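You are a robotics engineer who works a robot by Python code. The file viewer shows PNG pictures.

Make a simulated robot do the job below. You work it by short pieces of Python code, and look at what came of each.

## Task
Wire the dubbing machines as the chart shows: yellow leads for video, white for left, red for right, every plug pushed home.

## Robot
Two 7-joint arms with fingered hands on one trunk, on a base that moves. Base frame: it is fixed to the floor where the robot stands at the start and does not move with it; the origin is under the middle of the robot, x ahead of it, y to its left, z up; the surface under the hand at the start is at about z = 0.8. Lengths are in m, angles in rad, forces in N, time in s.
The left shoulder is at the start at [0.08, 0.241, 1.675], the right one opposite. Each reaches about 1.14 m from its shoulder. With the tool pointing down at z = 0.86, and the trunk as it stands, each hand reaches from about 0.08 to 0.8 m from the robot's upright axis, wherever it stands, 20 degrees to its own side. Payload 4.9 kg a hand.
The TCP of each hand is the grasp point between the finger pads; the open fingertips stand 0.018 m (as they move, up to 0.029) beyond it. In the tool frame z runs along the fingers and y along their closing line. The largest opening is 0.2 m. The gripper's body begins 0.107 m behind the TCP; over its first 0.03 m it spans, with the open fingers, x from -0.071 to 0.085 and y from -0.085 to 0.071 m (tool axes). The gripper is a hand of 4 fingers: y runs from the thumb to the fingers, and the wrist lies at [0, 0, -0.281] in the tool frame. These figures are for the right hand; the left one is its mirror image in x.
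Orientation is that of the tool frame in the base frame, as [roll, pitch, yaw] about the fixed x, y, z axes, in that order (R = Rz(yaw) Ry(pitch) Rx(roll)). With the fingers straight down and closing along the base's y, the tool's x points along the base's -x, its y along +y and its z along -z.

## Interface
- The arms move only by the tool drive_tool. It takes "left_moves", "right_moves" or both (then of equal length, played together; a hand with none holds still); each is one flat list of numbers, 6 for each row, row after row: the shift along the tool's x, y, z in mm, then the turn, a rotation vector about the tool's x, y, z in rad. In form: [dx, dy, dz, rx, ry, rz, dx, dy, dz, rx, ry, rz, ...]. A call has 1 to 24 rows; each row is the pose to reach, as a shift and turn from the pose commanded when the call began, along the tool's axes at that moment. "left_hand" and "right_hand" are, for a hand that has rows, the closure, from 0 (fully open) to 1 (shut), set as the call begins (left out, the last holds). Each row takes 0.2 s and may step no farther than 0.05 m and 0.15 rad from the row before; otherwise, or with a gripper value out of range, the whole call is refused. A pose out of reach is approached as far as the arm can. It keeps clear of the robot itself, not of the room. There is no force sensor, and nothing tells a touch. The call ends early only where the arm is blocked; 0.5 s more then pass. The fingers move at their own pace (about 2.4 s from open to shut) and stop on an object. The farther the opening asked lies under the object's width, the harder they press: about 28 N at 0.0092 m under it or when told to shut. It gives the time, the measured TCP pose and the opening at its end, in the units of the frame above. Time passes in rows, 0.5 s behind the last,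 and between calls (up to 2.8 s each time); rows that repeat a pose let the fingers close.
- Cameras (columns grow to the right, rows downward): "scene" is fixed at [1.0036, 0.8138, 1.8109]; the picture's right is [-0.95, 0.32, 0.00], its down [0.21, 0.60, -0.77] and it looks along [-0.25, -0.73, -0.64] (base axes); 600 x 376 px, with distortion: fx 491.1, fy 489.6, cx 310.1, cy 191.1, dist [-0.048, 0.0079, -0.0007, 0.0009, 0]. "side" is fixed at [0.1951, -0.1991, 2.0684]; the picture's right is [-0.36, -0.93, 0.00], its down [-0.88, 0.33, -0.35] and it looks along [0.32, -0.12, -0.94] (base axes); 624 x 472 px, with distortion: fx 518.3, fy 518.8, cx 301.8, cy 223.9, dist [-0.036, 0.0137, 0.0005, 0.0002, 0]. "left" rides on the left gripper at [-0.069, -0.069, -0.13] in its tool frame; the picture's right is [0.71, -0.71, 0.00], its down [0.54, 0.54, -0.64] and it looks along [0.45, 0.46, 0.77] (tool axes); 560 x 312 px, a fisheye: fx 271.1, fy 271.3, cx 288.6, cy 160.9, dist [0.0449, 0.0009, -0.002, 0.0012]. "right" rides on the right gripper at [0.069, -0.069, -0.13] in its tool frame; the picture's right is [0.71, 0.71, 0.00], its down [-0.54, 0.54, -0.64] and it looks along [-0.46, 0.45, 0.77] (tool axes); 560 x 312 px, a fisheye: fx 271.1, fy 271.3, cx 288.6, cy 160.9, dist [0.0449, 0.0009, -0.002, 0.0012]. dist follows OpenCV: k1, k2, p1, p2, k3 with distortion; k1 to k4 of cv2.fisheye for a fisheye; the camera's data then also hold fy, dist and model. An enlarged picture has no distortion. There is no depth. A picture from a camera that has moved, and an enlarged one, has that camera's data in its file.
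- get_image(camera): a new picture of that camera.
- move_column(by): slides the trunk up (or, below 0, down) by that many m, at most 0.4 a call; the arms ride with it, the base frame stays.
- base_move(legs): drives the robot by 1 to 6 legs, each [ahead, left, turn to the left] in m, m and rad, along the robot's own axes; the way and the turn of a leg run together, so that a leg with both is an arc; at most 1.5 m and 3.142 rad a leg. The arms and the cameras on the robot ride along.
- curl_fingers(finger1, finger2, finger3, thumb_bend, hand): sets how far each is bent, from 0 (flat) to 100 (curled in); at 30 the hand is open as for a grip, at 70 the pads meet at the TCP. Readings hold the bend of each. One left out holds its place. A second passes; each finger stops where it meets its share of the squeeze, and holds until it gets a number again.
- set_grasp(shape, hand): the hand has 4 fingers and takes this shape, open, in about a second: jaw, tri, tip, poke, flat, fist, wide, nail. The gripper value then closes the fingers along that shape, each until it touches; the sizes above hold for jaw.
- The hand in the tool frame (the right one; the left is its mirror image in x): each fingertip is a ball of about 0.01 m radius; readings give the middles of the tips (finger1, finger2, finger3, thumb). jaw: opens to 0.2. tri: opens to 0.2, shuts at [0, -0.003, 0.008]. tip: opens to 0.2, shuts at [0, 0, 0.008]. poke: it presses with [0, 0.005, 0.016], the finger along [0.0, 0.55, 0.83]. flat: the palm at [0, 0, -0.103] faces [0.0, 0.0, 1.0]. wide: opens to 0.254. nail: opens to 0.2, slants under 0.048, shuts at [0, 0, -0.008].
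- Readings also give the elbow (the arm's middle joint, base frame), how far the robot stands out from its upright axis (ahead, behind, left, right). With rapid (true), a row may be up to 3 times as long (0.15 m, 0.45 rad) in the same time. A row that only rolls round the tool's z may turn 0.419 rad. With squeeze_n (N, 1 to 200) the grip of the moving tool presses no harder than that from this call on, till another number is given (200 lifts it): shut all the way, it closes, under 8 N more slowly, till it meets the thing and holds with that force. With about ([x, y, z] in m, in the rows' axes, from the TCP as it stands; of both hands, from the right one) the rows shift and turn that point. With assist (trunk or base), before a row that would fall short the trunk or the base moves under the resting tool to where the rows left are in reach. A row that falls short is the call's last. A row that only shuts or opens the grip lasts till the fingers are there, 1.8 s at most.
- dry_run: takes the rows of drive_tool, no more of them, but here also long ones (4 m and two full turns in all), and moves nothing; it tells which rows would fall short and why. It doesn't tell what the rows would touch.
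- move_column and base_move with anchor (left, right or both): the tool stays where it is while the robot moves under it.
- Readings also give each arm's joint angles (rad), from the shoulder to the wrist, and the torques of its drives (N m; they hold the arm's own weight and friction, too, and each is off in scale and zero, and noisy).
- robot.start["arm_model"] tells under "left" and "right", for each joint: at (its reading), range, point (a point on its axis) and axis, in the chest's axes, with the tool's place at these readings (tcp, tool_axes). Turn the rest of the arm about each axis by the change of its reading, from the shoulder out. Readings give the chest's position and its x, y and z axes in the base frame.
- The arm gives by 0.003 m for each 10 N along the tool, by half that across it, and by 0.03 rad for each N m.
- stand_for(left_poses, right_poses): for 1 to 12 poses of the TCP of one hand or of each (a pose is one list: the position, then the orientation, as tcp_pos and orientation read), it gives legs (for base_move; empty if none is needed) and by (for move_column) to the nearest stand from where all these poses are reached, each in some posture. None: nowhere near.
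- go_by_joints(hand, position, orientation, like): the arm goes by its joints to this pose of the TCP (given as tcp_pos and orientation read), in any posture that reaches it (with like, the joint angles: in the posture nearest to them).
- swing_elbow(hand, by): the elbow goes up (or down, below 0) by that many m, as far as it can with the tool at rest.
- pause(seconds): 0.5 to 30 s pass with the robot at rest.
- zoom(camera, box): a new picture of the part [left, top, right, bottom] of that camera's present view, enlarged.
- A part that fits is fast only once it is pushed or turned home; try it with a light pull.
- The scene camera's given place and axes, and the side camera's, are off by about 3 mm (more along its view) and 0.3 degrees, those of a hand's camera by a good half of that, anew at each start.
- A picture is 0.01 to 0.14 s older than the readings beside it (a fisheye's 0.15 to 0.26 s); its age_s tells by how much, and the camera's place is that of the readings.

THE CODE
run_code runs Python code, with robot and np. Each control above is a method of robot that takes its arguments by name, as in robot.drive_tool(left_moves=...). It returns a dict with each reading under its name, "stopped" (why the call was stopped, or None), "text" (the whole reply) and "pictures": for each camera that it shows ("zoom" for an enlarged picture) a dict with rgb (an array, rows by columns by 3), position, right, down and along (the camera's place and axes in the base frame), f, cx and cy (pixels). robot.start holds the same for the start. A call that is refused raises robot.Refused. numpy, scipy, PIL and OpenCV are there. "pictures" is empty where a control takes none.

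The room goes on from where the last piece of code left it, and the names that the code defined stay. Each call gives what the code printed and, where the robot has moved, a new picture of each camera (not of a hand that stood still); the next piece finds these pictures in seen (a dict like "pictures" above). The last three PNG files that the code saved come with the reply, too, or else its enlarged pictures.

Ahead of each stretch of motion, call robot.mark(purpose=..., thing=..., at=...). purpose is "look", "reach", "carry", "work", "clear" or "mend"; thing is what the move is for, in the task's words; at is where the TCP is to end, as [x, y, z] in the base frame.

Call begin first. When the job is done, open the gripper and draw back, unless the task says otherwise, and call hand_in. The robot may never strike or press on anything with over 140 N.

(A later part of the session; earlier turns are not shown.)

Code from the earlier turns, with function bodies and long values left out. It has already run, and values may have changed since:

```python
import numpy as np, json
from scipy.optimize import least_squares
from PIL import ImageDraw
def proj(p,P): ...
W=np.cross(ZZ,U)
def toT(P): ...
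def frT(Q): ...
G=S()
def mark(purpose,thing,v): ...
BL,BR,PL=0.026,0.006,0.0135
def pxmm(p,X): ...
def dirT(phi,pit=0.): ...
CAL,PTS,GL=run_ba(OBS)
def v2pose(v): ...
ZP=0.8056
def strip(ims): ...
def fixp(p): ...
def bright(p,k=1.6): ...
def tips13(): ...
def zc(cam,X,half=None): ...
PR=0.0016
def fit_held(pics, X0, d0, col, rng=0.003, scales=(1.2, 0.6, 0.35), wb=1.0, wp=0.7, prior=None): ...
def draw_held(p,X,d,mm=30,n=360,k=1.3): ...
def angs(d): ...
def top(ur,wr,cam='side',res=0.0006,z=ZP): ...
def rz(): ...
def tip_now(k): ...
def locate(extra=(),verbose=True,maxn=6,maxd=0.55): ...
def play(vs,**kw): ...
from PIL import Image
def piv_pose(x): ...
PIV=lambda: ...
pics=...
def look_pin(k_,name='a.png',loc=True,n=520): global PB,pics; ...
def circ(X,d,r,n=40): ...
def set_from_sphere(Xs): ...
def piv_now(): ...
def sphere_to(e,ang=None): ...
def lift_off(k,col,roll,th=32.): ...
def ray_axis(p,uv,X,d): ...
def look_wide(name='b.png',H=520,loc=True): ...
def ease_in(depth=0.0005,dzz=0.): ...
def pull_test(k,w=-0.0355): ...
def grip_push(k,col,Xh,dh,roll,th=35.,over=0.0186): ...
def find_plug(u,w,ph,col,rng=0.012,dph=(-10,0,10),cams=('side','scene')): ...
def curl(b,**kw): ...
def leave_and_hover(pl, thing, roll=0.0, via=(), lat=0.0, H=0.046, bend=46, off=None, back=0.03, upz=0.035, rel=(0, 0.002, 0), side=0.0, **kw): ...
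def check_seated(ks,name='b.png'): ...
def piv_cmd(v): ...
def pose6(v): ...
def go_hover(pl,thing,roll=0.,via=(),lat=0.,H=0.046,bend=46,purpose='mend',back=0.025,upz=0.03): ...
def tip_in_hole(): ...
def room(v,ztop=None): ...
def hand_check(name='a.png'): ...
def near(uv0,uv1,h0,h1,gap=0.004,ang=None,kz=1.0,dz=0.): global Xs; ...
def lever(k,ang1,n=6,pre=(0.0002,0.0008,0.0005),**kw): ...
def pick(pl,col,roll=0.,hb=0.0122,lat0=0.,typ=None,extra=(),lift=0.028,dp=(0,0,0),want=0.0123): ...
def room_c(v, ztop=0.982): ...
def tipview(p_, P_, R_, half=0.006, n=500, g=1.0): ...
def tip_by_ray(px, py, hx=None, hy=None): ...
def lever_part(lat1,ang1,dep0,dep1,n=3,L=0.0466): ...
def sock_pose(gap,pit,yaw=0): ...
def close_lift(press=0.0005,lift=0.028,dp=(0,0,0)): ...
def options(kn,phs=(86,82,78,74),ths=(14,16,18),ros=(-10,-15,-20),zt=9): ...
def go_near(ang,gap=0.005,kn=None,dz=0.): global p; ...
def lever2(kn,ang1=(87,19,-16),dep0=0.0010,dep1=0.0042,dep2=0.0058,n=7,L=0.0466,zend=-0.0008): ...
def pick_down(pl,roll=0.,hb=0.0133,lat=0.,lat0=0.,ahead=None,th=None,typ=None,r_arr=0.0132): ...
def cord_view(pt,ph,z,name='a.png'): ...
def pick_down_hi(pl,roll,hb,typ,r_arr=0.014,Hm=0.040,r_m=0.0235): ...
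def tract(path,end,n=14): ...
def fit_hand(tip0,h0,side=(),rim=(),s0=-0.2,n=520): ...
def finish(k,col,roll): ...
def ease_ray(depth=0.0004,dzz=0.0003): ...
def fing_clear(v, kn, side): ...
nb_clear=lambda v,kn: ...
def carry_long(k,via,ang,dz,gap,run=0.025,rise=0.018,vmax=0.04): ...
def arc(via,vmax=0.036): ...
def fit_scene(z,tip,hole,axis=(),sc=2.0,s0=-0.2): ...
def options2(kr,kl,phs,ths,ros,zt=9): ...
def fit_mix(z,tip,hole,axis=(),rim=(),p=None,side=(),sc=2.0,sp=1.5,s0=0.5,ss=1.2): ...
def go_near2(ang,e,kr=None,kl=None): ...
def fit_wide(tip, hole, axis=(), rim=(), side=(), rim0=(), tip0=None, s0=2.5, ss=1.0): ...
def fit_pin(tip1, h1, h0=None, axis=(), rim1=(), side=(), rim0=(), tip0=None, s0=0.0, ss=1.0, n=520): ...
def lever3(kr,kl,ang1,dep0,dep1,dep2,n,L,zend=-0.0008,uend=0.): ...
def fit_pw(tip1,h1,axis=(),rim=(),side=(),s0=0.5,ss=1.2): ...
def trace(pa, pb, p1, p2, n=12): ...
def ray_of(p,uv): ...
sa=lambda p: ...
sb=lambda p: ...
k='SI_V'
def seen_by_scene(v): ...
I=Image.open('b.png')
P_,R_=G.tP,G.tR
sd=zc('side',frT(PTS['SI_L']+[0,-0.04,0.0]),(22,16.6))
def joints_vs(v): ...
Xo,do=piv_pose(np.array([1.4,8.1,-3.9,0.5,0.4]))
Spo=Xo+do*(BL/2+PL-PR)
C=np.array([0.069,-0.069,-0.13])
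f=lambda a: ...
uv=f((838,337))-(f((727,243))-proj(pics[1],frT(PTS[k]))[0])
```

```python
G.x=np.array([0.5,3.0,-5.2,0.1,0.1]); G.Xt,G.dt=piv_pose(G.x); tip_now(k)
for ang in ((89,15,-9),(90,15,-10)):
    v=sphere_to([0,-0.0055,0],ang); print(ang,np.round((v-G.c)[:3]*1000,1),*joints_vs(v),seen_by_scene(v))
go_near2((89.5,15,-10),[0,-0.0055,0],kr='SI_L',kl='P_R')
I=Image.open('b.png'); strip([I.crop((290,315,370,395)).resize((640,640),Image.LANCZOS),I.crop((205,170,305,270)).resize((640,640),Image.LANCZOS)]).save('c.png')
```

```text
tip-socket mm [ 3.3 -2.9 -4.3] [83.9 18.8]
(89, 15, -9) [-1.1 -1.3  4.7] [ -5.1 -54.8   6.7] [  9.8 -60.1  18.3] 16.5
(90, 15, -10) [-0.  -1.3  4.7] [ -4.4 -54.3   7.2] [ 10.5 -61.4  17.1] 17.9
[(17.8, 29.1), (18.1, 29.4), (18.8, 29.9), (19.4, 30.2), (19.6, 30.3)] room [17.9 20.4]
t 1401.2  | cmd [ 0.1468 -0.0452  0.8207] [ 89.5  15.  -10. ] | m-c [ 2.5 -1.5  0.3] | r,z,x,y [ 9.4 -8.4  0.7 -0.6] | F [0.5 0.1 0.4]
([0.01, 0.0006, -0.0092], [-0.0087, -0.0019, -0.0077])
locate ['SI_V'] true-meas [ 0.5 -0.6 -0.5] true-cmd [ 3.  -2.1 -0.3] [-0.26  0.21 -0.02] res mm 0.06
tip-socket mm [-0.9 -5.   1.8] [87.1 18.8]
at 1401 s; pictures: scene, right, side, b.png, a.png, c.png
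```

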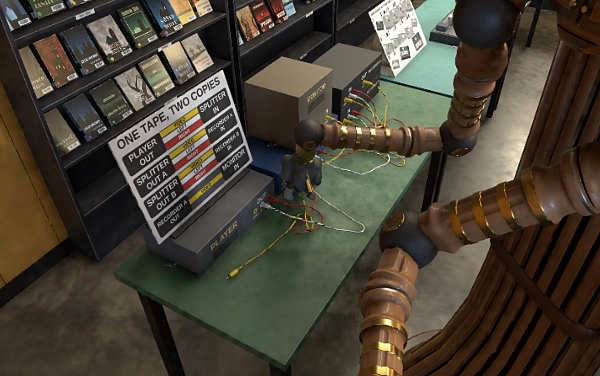

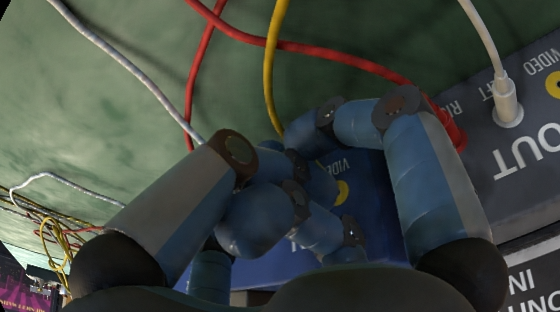

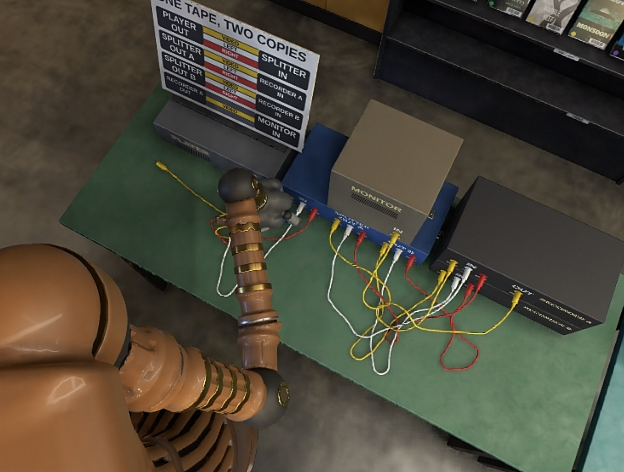

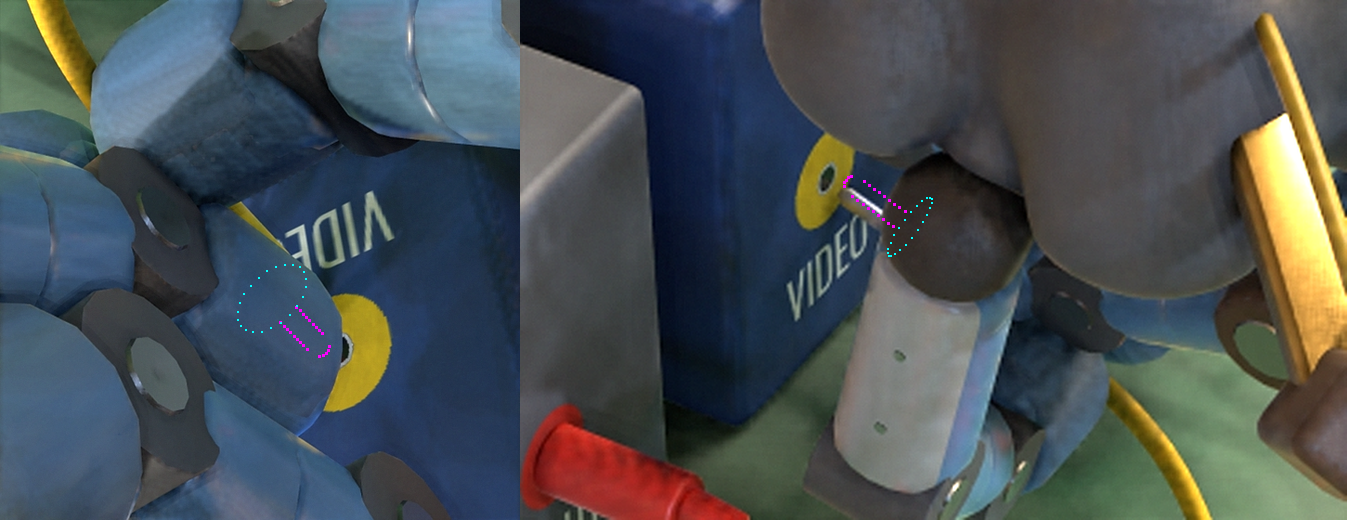

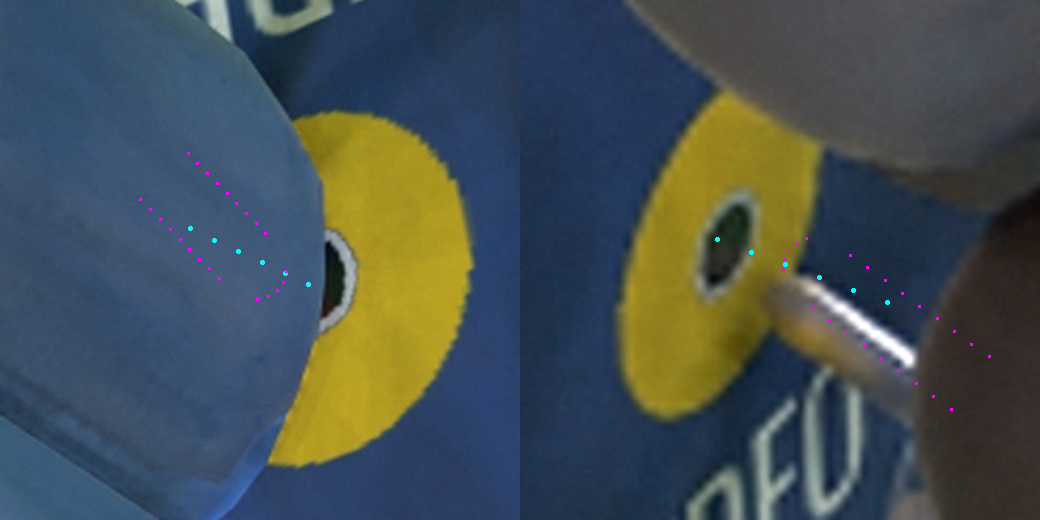

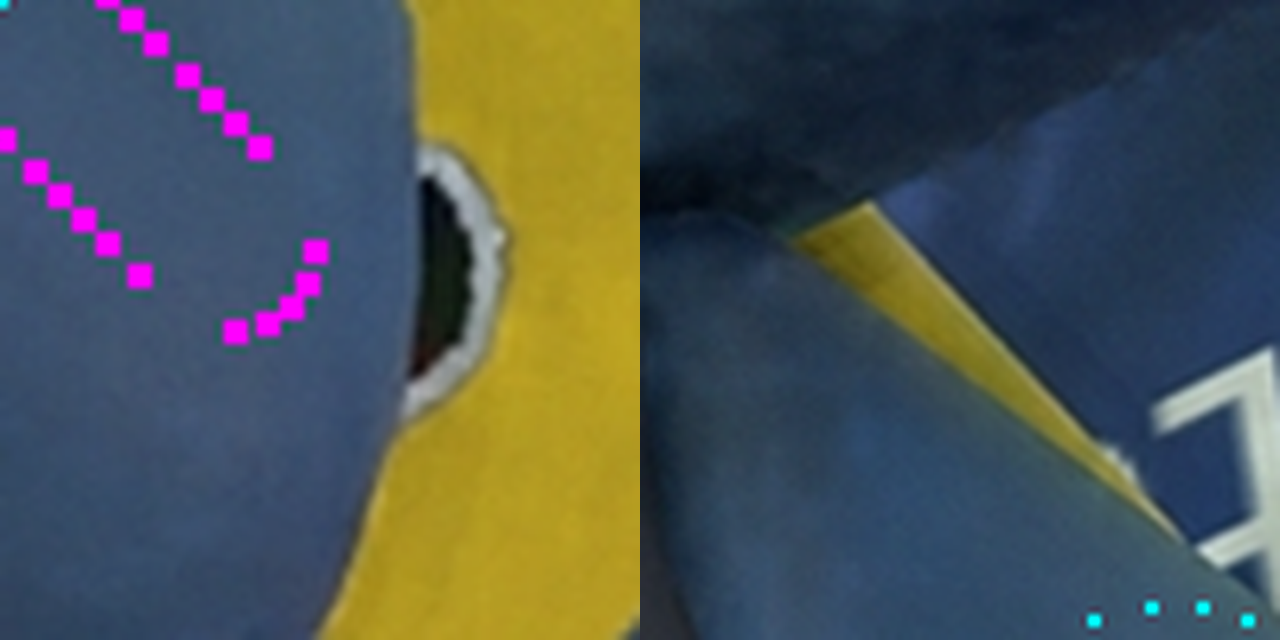

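```python
A=Image.open('a.png').crop((700,200,940,440)).resize((840,840),Image.LANCZOS); A.save('c.png')
sides=[(241.7,201.7),(265.9,228.1),(289.4,254.1)]
fit_pw((800,307),(727,243),axis=[(860,347),(905,378)],side=sides,s0=0.8,ss=1.2)
f=lambda a:(np.array(a,float)-[520,0])/PB[1][1]+np.array(PB[1][0][:2])-0.5
uv=f((800,307))-(f((727,243))-proj(pics[1],frT(PTS[k]))[0]); o,r=ray_of(pics[1],uv); S=frT(PTS[k]); p0=G.wide[0]; s=p0['rgb'].shape[0]/520
piv=np.array([rz()[2],np.mean([t[1] for t in tips13()]),rz()[1]+0.0075]); Pv=G.tP+G.tR@piv
for w_ in (-0.007,-0.006,-0.005,-0.004,-0.003,-0.002):
    X=o+r*((w_-(o-S)@W)/(r@W)); d=(X-Pv)/np.linalg.norm(X-Pv)
    print(np.round((toT(X)-PTS[k])*1000,1),'L',round(np.linalg.norm(X-Pv)*1000,1),angs(d),'edge',np.round([(ray_axis(p0,np.array(a)*s-.5,X,d)-BR)*1000 for a in sides],2),'hand px',np.round((proj(p0,X)[0]+.5)/s))
```

```text
[ 3.3 -6.7 -7.9 -0.2  0.1] 4.75 [ 0.5 -0.1  0.4  0.6  0.8 -0.4 -1.8] [ 3.1 -2.2 -5.4] [82.9  9.7]
[ 3.3 -6.7 -7.9 -0.2  0.1] 4.75 [ 0.5 -0.1  0.4  0.6  0.8 -0.4 -1.8] [ 3.1 -2.2 -5.4] [82.9  9.7]
[ 3.3 -6.7 -7.9 -0.2  0.1] 4.75 [ 0.5 -0.1  0.4  0.6  0.8 -0.4 -1.8] [ 3.1 -2.2 -5.4] [82.9  9.7]
[-4.2 -7.   1.7] L 47.2 [90.2 20. ] edge [-1.13 -1.41 -1.72] hand px [334. 339.]
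[-2.7 -6.   0.2] L 47.7 [88.4 17.9] edge [-1.01 -1.25 -1.53] hand px [329. 335.]
[-1.2 -5.  -1.2] L 48.3 [86.6 15.9] edge [-0.88 -1.08 -1.33] hand px [323. 332.]
[ 0.3 -4.  -2.7] L 49.0 [84.9 13.9] edge [-0.74 -0.91 -1.12] hand px [317. 329.]
[ 1.8 -3.  -4.1] L 49.8 [83.2 12. ] edge [-0.6  -0.73 -0.9 ] hand px [312. 325.]
[ 3.3 -2.  -5.6] L 50.7 [81.7 10.1] edge [-0.46 -0.55 -0.68] hand px [307. 322.]
at 1401 s; pictures: c.png
```

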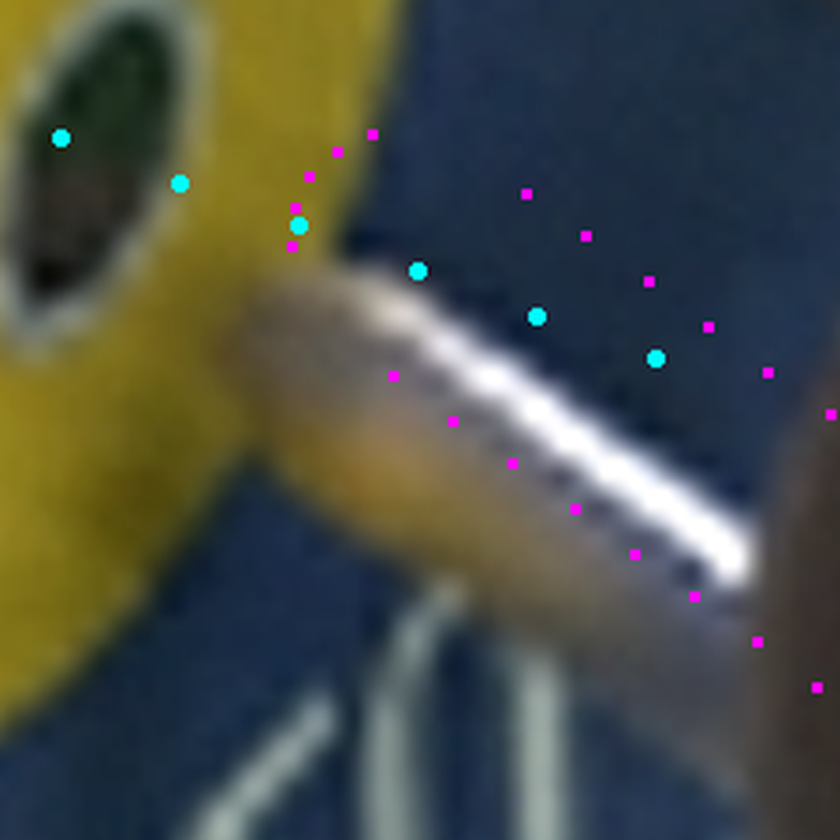

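```python
G.e_s=np.array([0.0016,-0.0031,-0.0040]); set_from_sphere(frT(PTS[k]+G.e_s)); G.off=G.t-G.c
ease_in(0.0003,dzz=0.0); print(tips13()); look_wide(); look_pin(k,loc=False); print(np.round(piv_now()*1000,1))
```

```text
sphere-socket [ 1.6 -3.1 -4. ] slide,pitch,yaw [ 2.6 -4.7 -6.7] world [84.3 11.4]
t 1402.3  | cmd [ 0.1452 -0.0418  0.8247] [ 89.5  15.  -10. ] | m-c [ 3.9 -0.6 -0.4] | r,z,x,y [ 9.2 -9.6  1.1 -1. ] | F [0.5 1.  0.3]
([0.0103, 0.0001, -0.01], [-0.0081, -0.002, -0.0092])
locate [] true-meas [0. 0. 0.] true-cmd [ 3.9 -0.6 -0.4] [-0.14  0.1  -0.03] res mm None
[ -3.9 -46.   -9.8]
at 1402 s; pictures: scene, side, b.png, a.png
```

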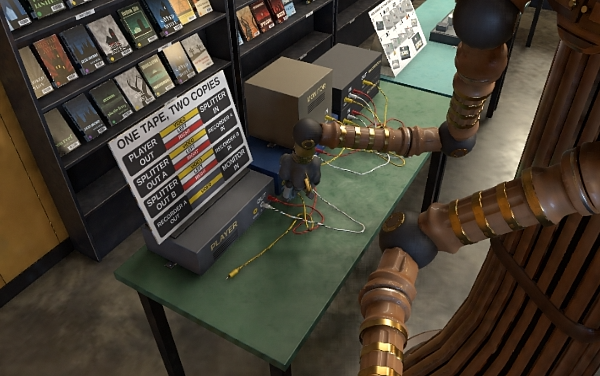

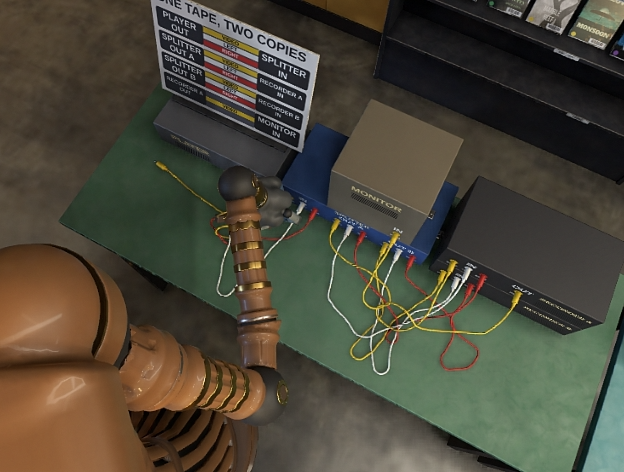

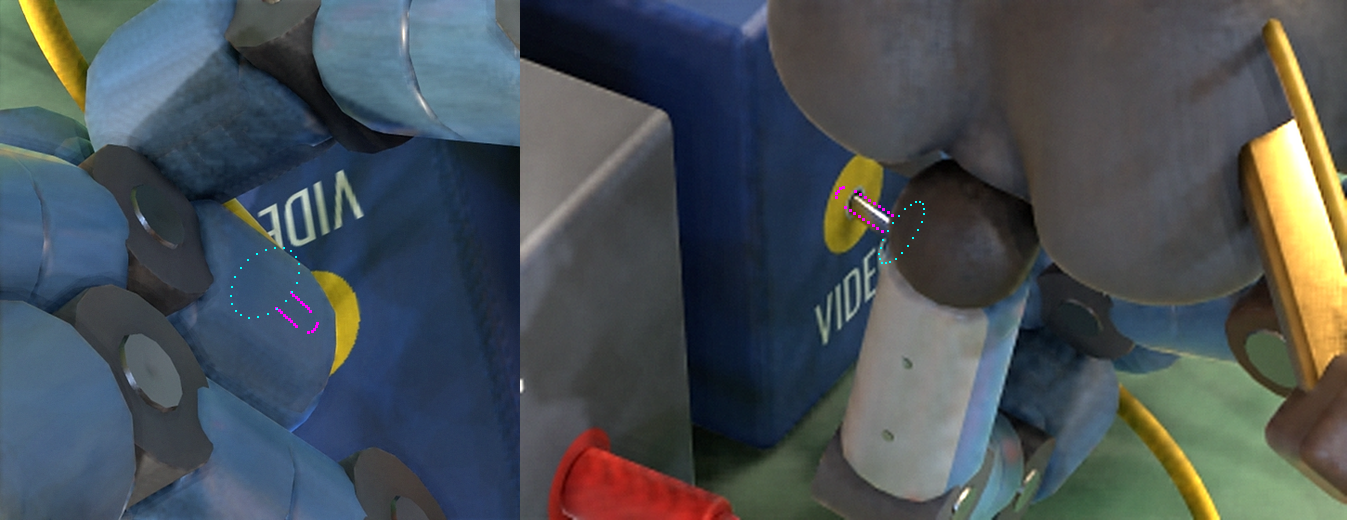

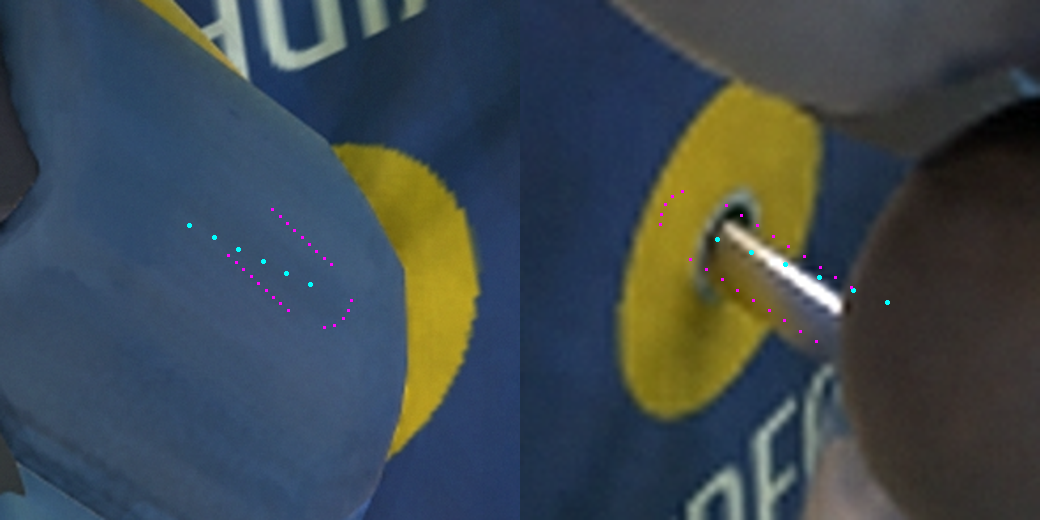

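```python
G.t=G.t+np.array([0.0004,-0.0005,-0.0004,0,0,0]); G.off=G.t-G.c; G.off[3:]=0
lever3('SI_L','P_R',(87,19,-14),0.0000,0.0040,0.0060,6,0.0466); look_wide(loc=False)
```

```text
pivot [ -3.5 -46.5 -10.2] depth now -1.1
[(18.9, 29.0, 13.2), (20.0, 29.3, 13.7), (21.1, 29.7, 14.0), (22.2, 30.0, 14.2), (23.3, 30.2, 14.4), (24.3, 30.5, 14.3), (25.3, 30.8, 14.3), (24.9, 30.3, 13.3), (24.5, 29.9, 12.3)]
t 1404.4  | cmd [ 0.1488 -0.0359  0.8342] [ 87.  19. -14.] | m-c [ 2.4 -1.9 -1.2] | r,z,x,y [10.2 -8.3  0.4 -1.4] | F [1.2 2.  0.5]
([0.0106, -0.0012, -0.0085], [-0.0098, -0.0017, -0.0081])
locate ['SI_V'] true-meas [ 0.8 -0.6  0. ] true-cmd [ 3.3 -2.5 -1.2] [ 0.17  0.17 -0.09] res mm 0.07
pivot [ -1.  -42.   -1.1]
at 1404 s; pictures: scene, right, side, a.png, b.png
```

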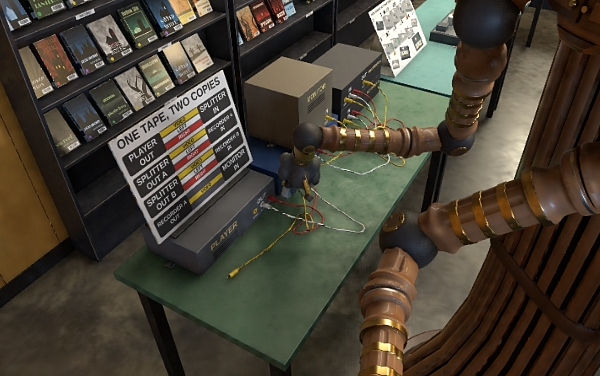

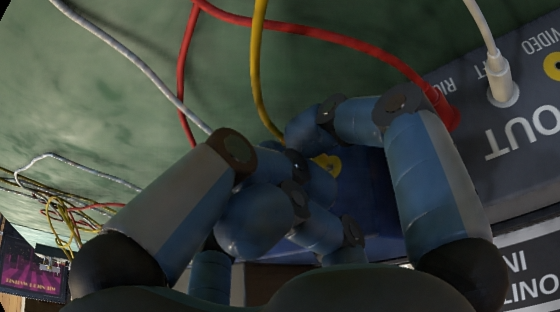

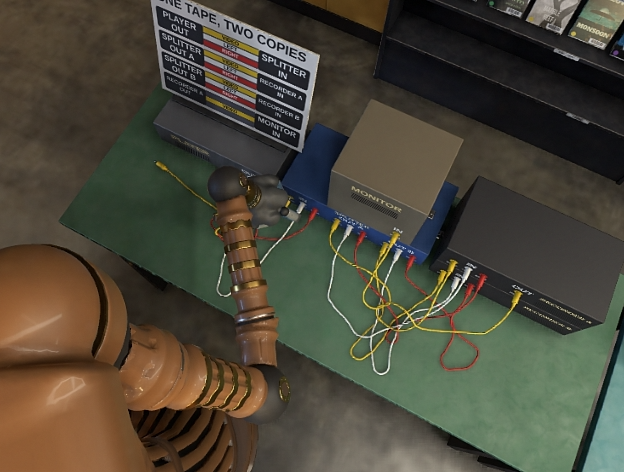

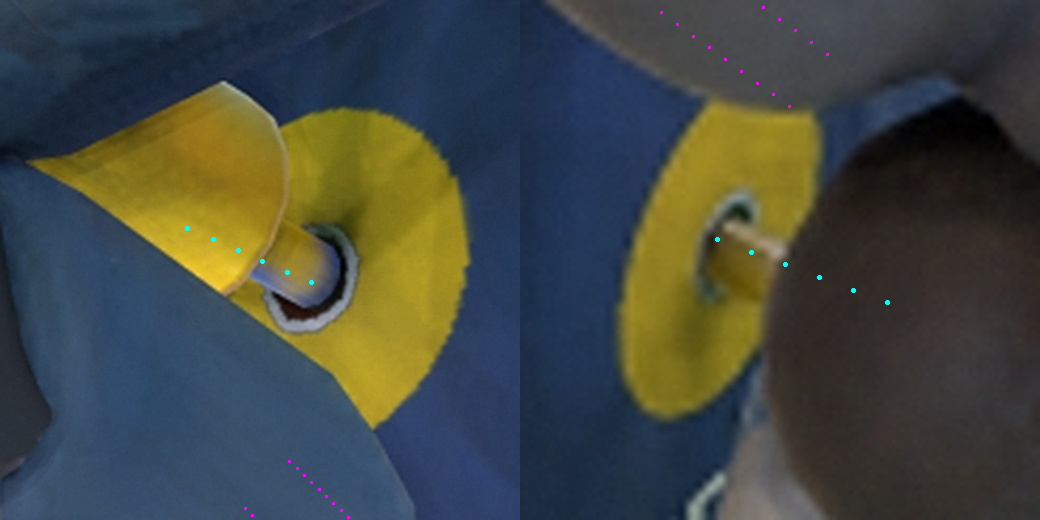

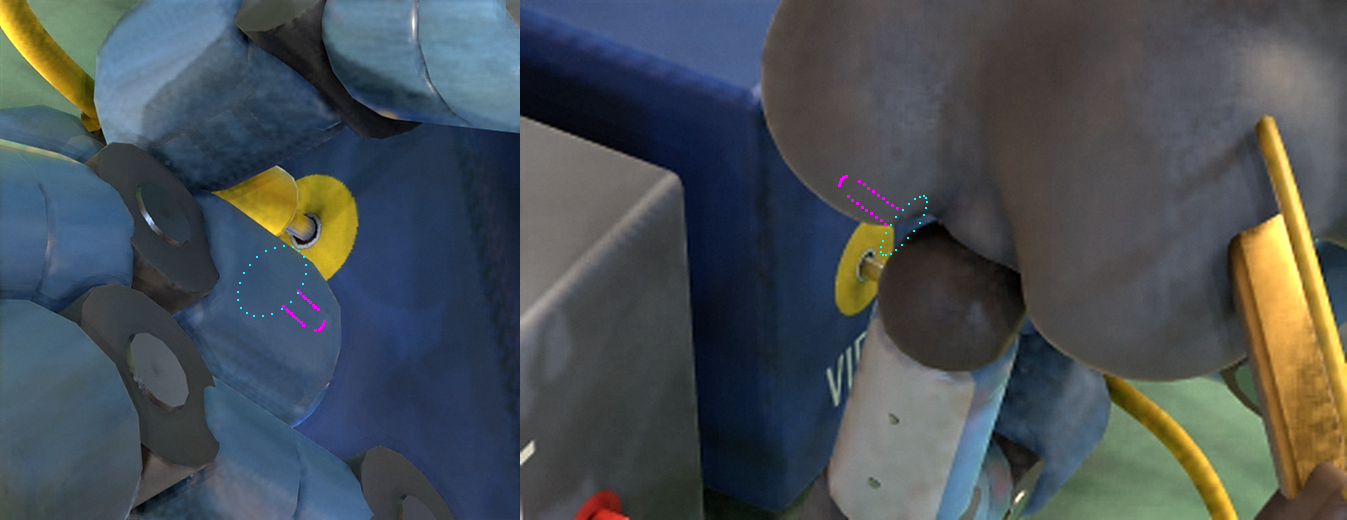

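```python
v=G.c.copy(); v[:3]+=[0.0004,0.0007,0]; mark('carry',G.thing,v); play([v])
Xh,dh=lift_off(k,'y',-14); print(G.sock)
```

```text
t 1404.7  | cmd [ 0.1492 -0.0352  0.8342] [ 87.  19. -14.] | m-c [ 1.9 -2.6 -1.2] | r,z,x,y [10.2 -8.3  0.4 -1.4] | F [0.8 2.4 0.3]
t 1406.6  | cmd [ 0.1507 -0.0408  0.8534] [ 90.  32. -14.] | m-c [ 2.9 -2.  -0.6] | r,z,x,y [ 8.9 -9.4  1.  -0.8] | F [ 0.3  0.2 -0.2]
curl 65.5 t 1407.9  | cmd [ 0.1507 -0.0408  0.8534] [ 90.  32. -14.] | m-c [ 3.1 -2.1 -0.6] | r,z,x,y [19.   5.2 -0.8 -0. ] | F [0.2 0.2 0.3]
[[0.0181, -0.0003, 0.0042], [0.0001, -0.0241, -0.0712], [-0.0198, 0.0002, 0.0061], [-0.0002, 0.0244, -0.0298]]
locate ['P_V'] true-meas [ 0.6  0.  -0.5] true-cmd [ 3.7 -2.1 -1.1] [-0.02 -0.06 -0.29] res mm 0.05
gap mm 11.3 pitch 9.3 yaw -6.4 score 0.46
relief in tool [12.  -9.6 27.6] tips [ 0.0016 -0.0477  0.0193]
(np.float64(11.258844373357128), np.float64(9.287396261524691), np.float64(-6.365338041701998), np.float64(0.4594165086746216))
at 1408 s; pictures: scene, right, side, a.png
```

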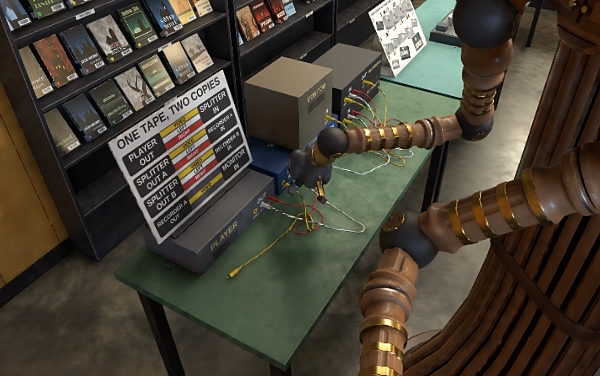

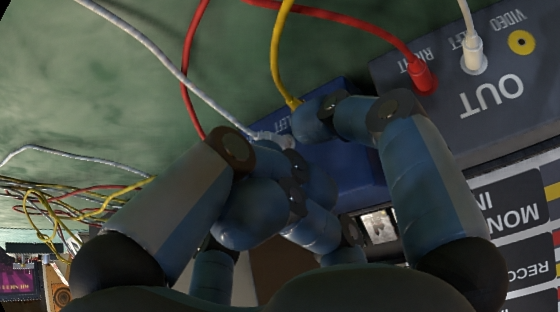

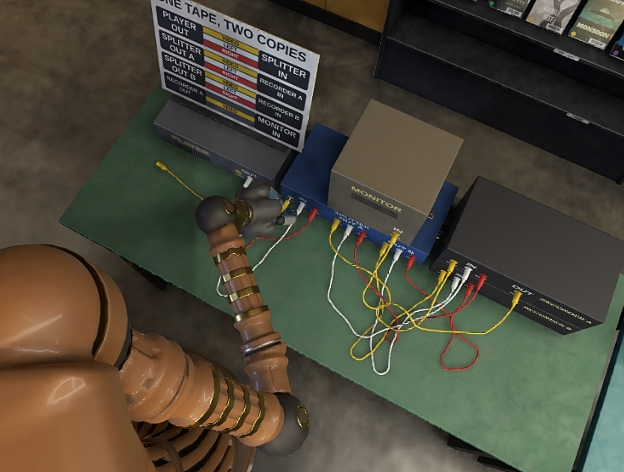

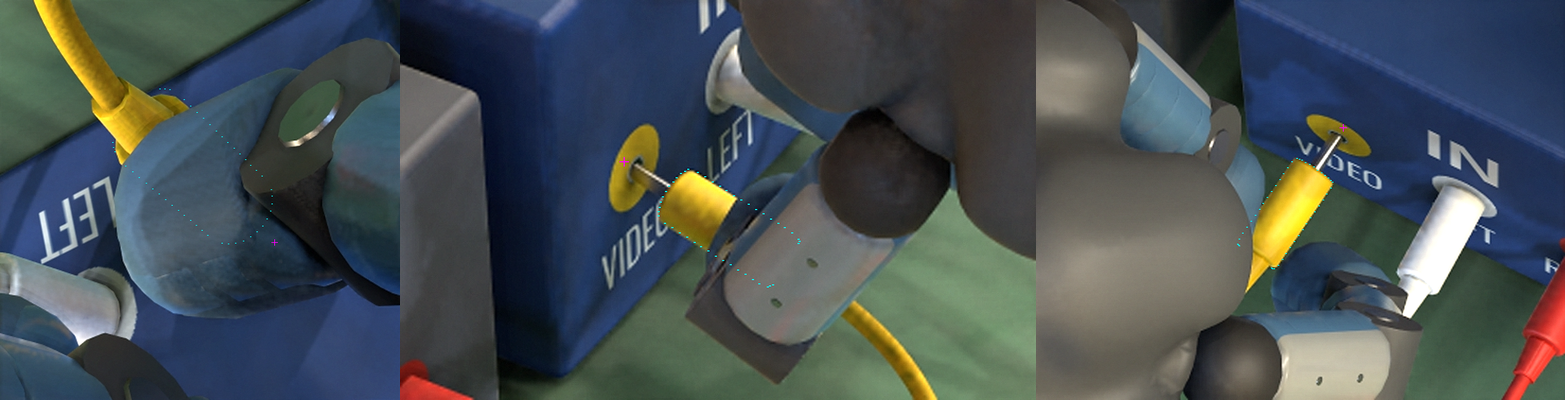

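```python
G.Xh,G.dh=Xh,dh
if grip_push(k,'y',Xh,dh,-14): pull_test(k,w=-0.0368)
```

```text
grip at [ -4.9 -43.6  -7.7]
t 1409.6  | cmd [ 0.1444 -0.0383  0.8283] [ 83.6  37.  -14. ] | m-c [ 2.1 -1.3  0.1] | r,z,x,y [22.2  8.1  0.1  0.1] | F [-0.1 -0.1  0.6]
locate ['P_V', 'SI_V'] true-meas [ 1.1 -0.3 -0.7] true-cmd [ 3.2 -1.7 -0.6] [-0.14  0.05 -0.12] res mm 0.15
miss [ 0.5 -0.5  0.1]
curl 70 t 1410.9  | cmd [ 0.1444 -0.0383  0.8283] [ 83.6  37.  -14. ] | m-c [ 1.9 -1.6  0.4] | r,z,x,y [11.3  9.9  0.  -1.2] | F [0.4 1.6 0.1]
curl 100 t 1412.0  | cmd [ 0.1444 -0.0383  0.8283] [ 83.6  37.  -14. ] | m-c [ 2.1 -1.5  0.3] | r,z,x,y [ 9.9  8.8 -0.3  0.2] | F [0.3 1.2 0.5]
([0.0096, 0.0004, 0.0084], [-0.0102, 0.0, 0.0092])
t 1413.4  | cmd [ 0.1483 -0.0254  0.8392] [ 90.  35. -14.] | m-c [ 2.5 -6.1 -1.3] | r,z,x,y [ 9.8  8.6 -0.9 -4.3] | F [-0.1  9.5  1.2]
([0.0089, -0.0043, 0.0084], [-0.0107, -0.0043, 0.0089])
locate ['P_V', 'SI_V'] true-meas [ 0.7 -0.8 -0.1] true-cmd [ 3.2 -6.8 -1.5] [ 0.16 -0.13  0.06] res mm 0.08
balls [  0.2 -38.6  -0.5]
t 1414.7  | cmd [ 0.147  -0.0135  0.8422] [ 90.  35. -14.] | m-c [ 2.4 -7.3 -1. ] | r,z,x,y [10.7  8.6 -1.9 -9. ] | F [-1.3 16.9  3.4]
([0.0088, -0.0085, 0.0084], [-0.0126, -0.0096, 0.0088])
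locate ['P_V', 'SI_V'] true-meas [ 0.4 -0.7 -0.3] true-cmd [ 2.8 -8.  -1.4] [ 0.13 -0.42 -0.15] res mm 0.11
balls [  0.1 -31.9   0.4]
t 1415.9  | cmd [ 0.1497 -0.0317  0.8357] [ 90.  35. -14.] | m-c [ 3.   0.2 -2.2] | r,z,x,y [ 9.9  8.2 -0.7  1.6] | F [ 1.2 -3.5  1. ]
([0.0092, 0.0011, 0.0075], [-0.0106, 0.0021, 0.0088])
at 1416 s; pictures: scene, right, side, a.png
```

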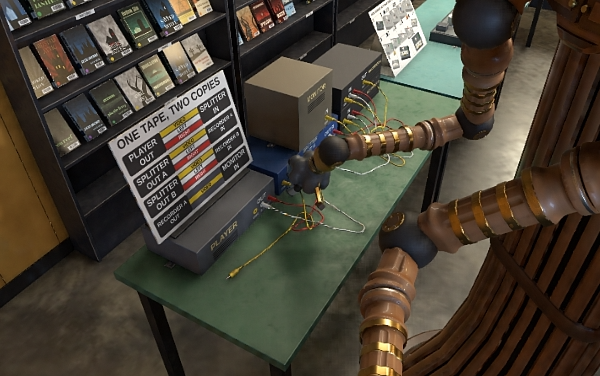

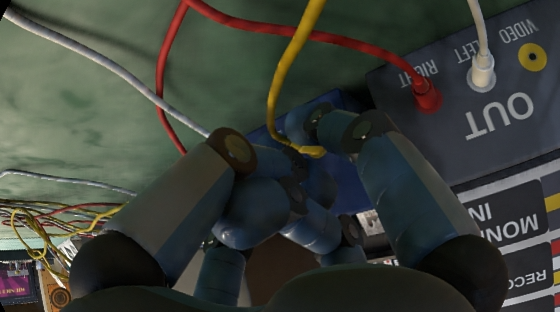

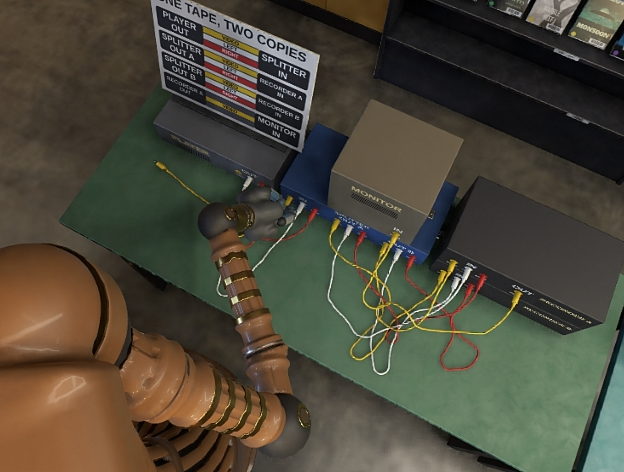

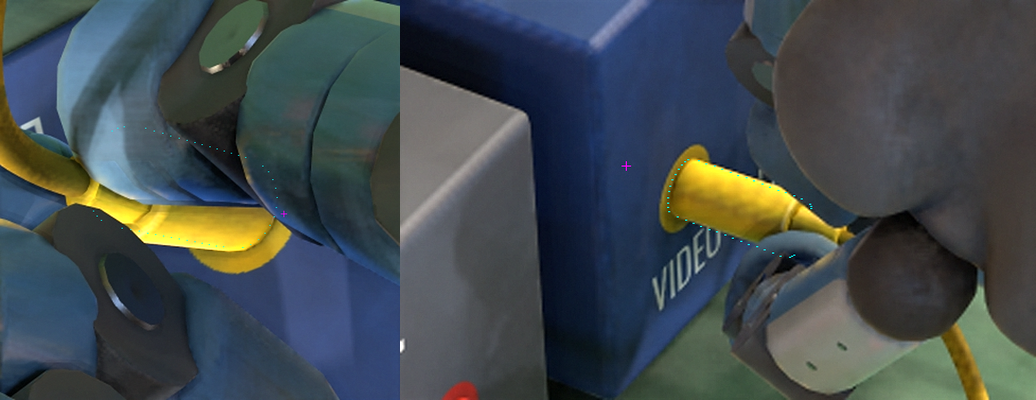

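```python
G.used.add(k)
top((-0.32,0.3),(-0.34,0.02),cam='side',res=0.00055).save('a.png'); top((-0.32,0.3),(-0.34,0.02),cam='scene',res=0.00055).save('c.png')
y1f=find_plug(-0.208,-0.072,168,'y',rng=0.008)
X=frT([y1f[0],y1f[1],ZP]); ps=[zc('side',X,(26,19.7)),zc('scene',X,(20,12.5))]
Xh,dh,q=fit_held(ps,X,dirT(y1f[2]),'y',rng=0.002); print(np.round(toT(Xh),4),angs(dh),q)
strip([draw_held(a,Xh,dh,mm=60,n=450,k=1.3) for a in ps]).save('b.png')
```

```text
[ -0.2081  -0.0677 169.3255] 0.6
[-0.2083 -0.0675  0.805 ] [169.6   0.1] [(np.float32(0.72), np.float32(0.41)), (np.float32(0.55), np.float32(0.35))]
at 1416 s; pictures: a.png, c.png, b.png
```

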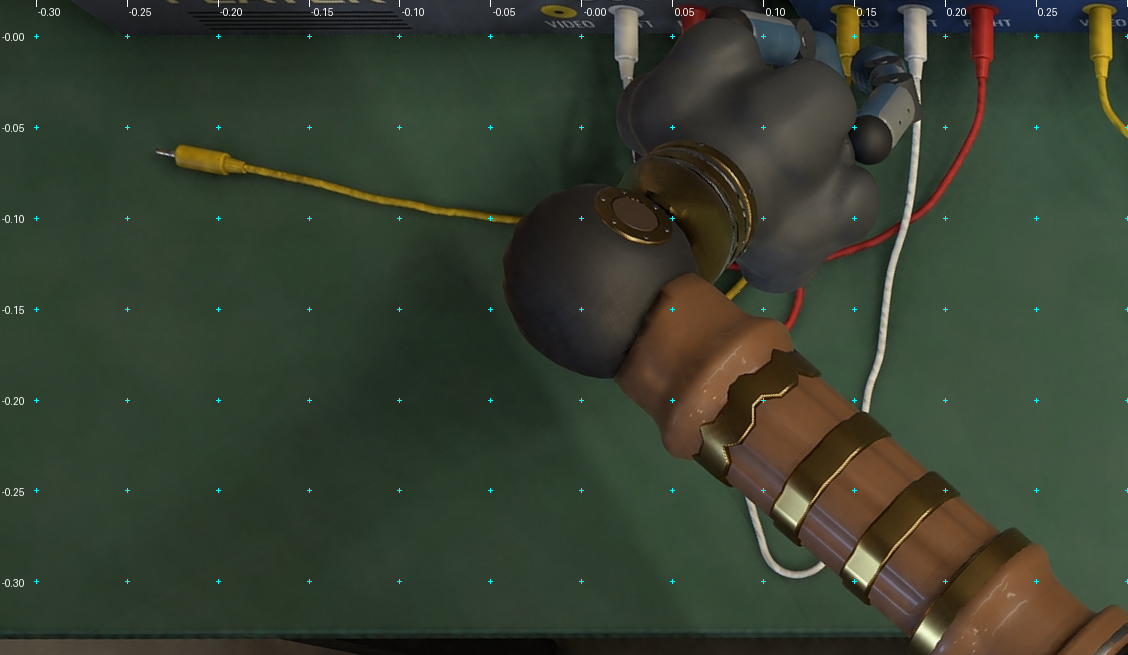

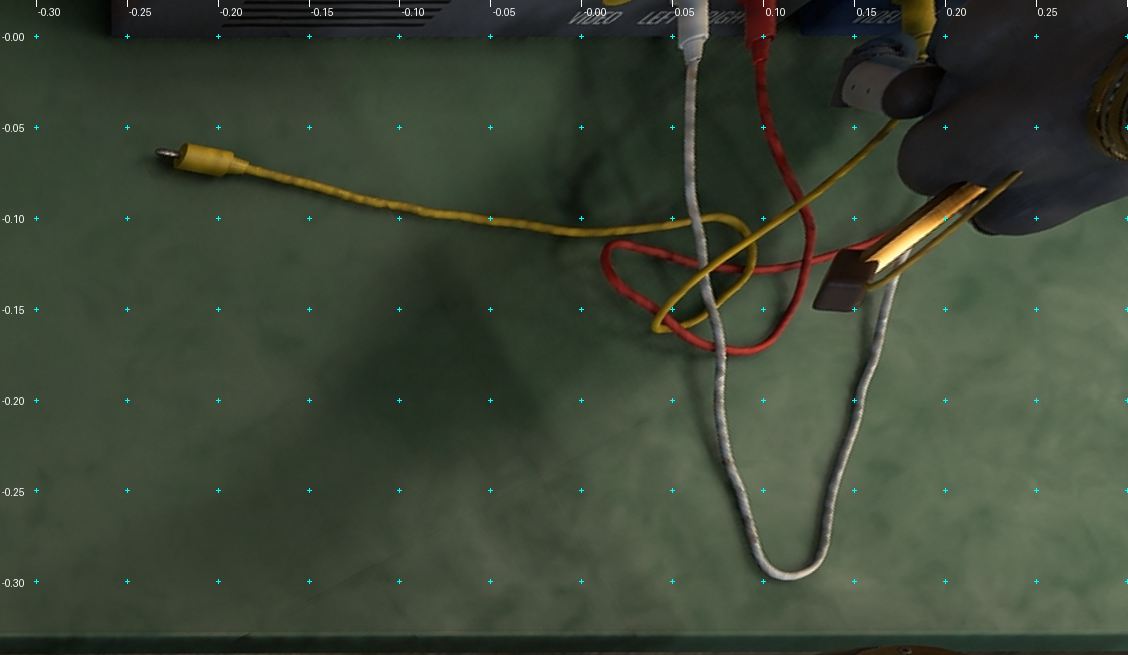

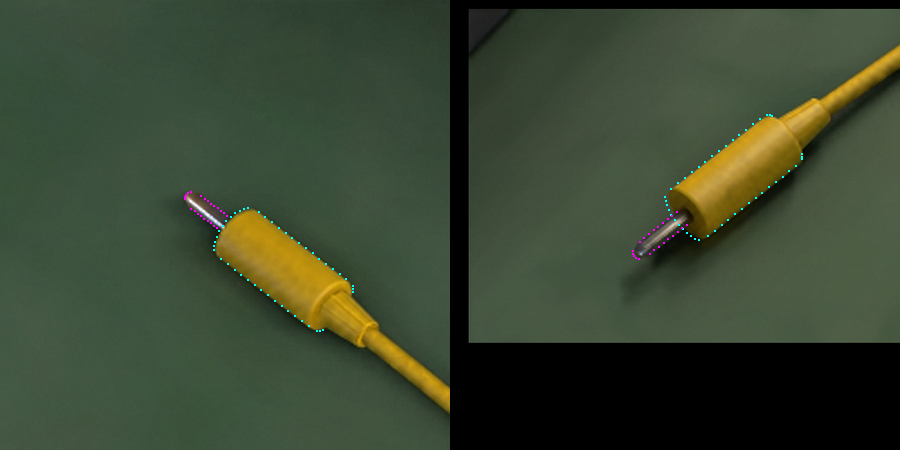

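```python
pl=np.array([-0.2082,-0.0676,169.5])
ok=leave_and_hover(pl,'yellow lead for player to splitter, second plug',roll=-9,lat=0.031,off=np.array([0.0033,-0.0026,-0.0018,0,0,0]),via=[[0.085,-0.125,0.905,112,18,-10],[-0.10,-0.135,0.885,160,4,-9]],rel=(0,0.003,0.001))
print(ok)
if ok:
    locate(extra=[(*pl,'y')]); check_seated(['SI_V','SI_L'])
    z=zc('scene',frT(G.t[:3])+[0,0,0.02],(45,28)); I=Image.fromarray(bright(z,1.6)['rgb']).resize((1200,746),Image.LANCZOS); dr=ImageDraw.Draw(I); s=1200/z['rgb'].shape[1]
    for t in G.r['right_fingertips']:
        c_=proj(z,G.tP+G.tR@np.array(t))[0]*s; r_=10*pxmm(z,G.tP)*s; dr.ellipse([c_[0]-r_,c_[1]-r_,c_[0]+r_,c_[1]+r_],outline='cyan')
    I.save('a.png')
```

```text
t 1416.6  | cmd [ 0.1497 -0.0287  0.8367] [ 90.  35. -14.] | m-c [ 1.6 -1.5 -1.7] | r,z,x,y [10.5  8.8 -1.9  0.6] | F [ 0.8 -1.7  1.3]
curl 46 t 1417.9  | cmd [ 0.1497 -0.0287  0.8367] [ 90.  35. -14.] | m-c [ 1.9 -1.7 -1.5] | r,z,x,y [16.4  8.8 -1.4  0.6] | F [0.3 0.2 0.3]
t 1419.2  | cmd [ 0.1497 -0.0617  0.8707] [ 90.  35. -14.] | m-c [ 3.3 -2.3 -1.2] | r,z,x,y [22.   9.2 -1.2  0. ] | F [0.4 0.  0.2]
15 rows
every row is in reach
t 1424.2  | cmd [-0.1971 -0.0994  0.8381] [169.5   2.   -9. ] | m-c [ 3.4 -3.2 -2.4] | r,z,x,y [70.6  9.   0.3  0. ] | F [ 0.1 -0.  -0.1]
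[[0.0708, 0.0003, 0.0089], [0.0002, -0.0248, -0.0708], [-0.0703, -0.0003, 0.0091], [-0.0011, 0.0227, -0.0241]] [-0.923, 0.202, 1.134, 1.808, -0.279, -1.745, -0.829]
True
locate ['P_V'] true-meas [ 0.1 -0.1  0.1] true-cmd [ 3.6 -3.3 -2.3] [-0.05 -0.08 -0.11] res mm 0.01
at 1424 s; pictures: scene, right, side, b.png, a.png
```

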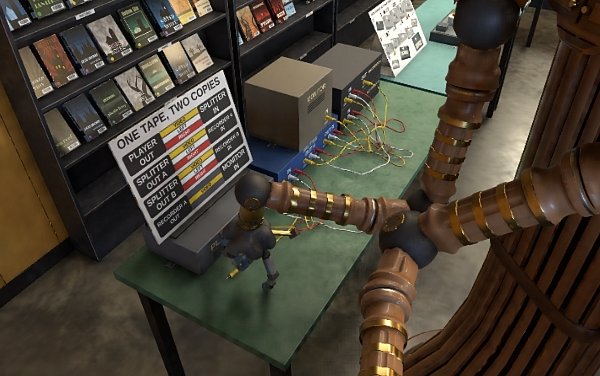

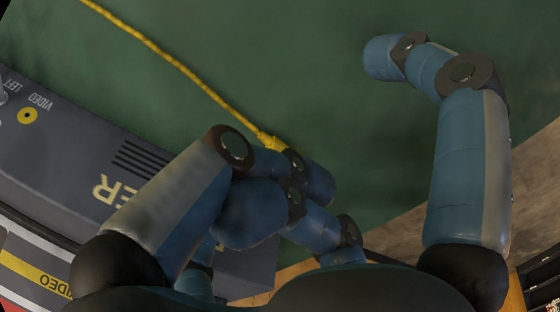

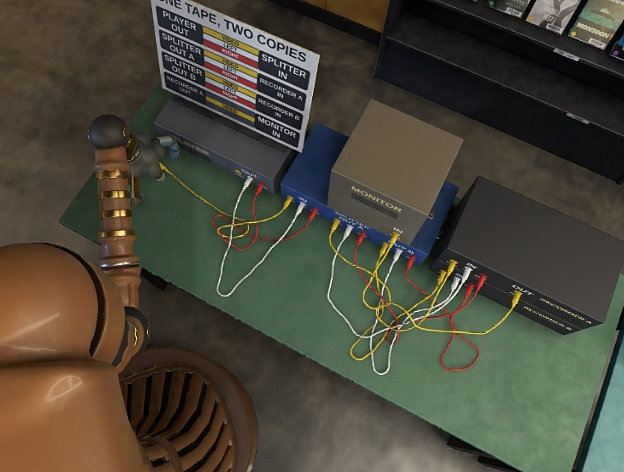

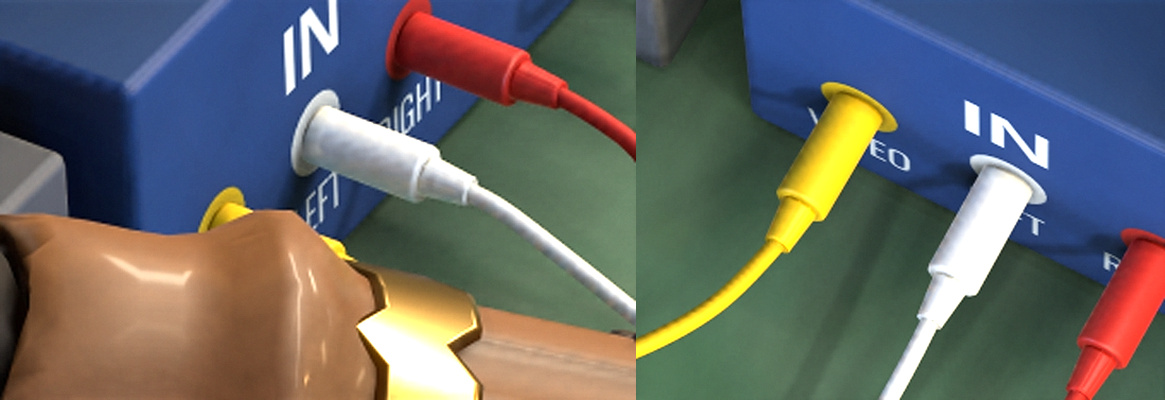

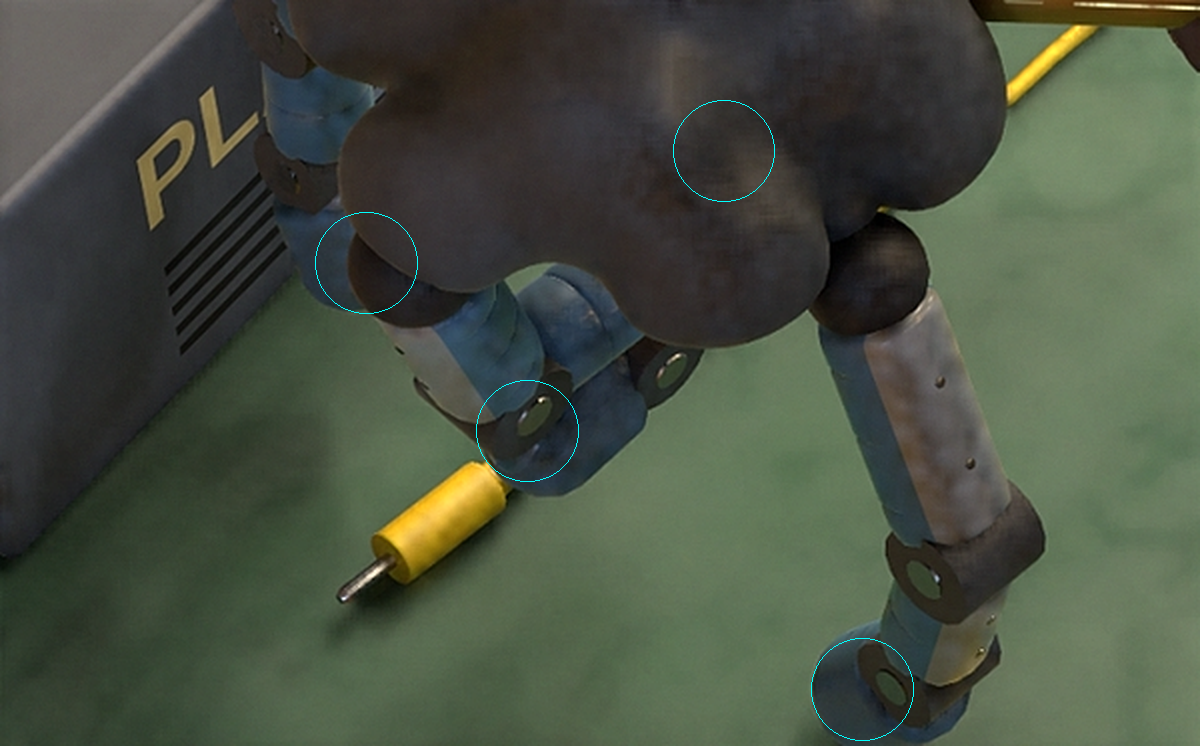

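```python
X=frT([pl[0],pl[1],ZP]); dh=dirT(pl[2]); p=fixp(zc('right',X-dh*0.015,(22,22)))
I=Image.fromarray(bright(p,1.7)['rgb']); dr=ImageDraw.Draw(I)
for t,r_ in ((0,BR),(0,0.0042),(0.0105,0.0032)):
    for a,b in proj(p,circ(X-dh*(BL/2+t),dh,r_,20)): dr.rectangle([a-1,b-1,a+1,b+1],fill='cyan')
I.save('a.png'); print(pxmm(p,X))
```

```text
9.9695250844768
at 1424 s; pictures: a.png
```

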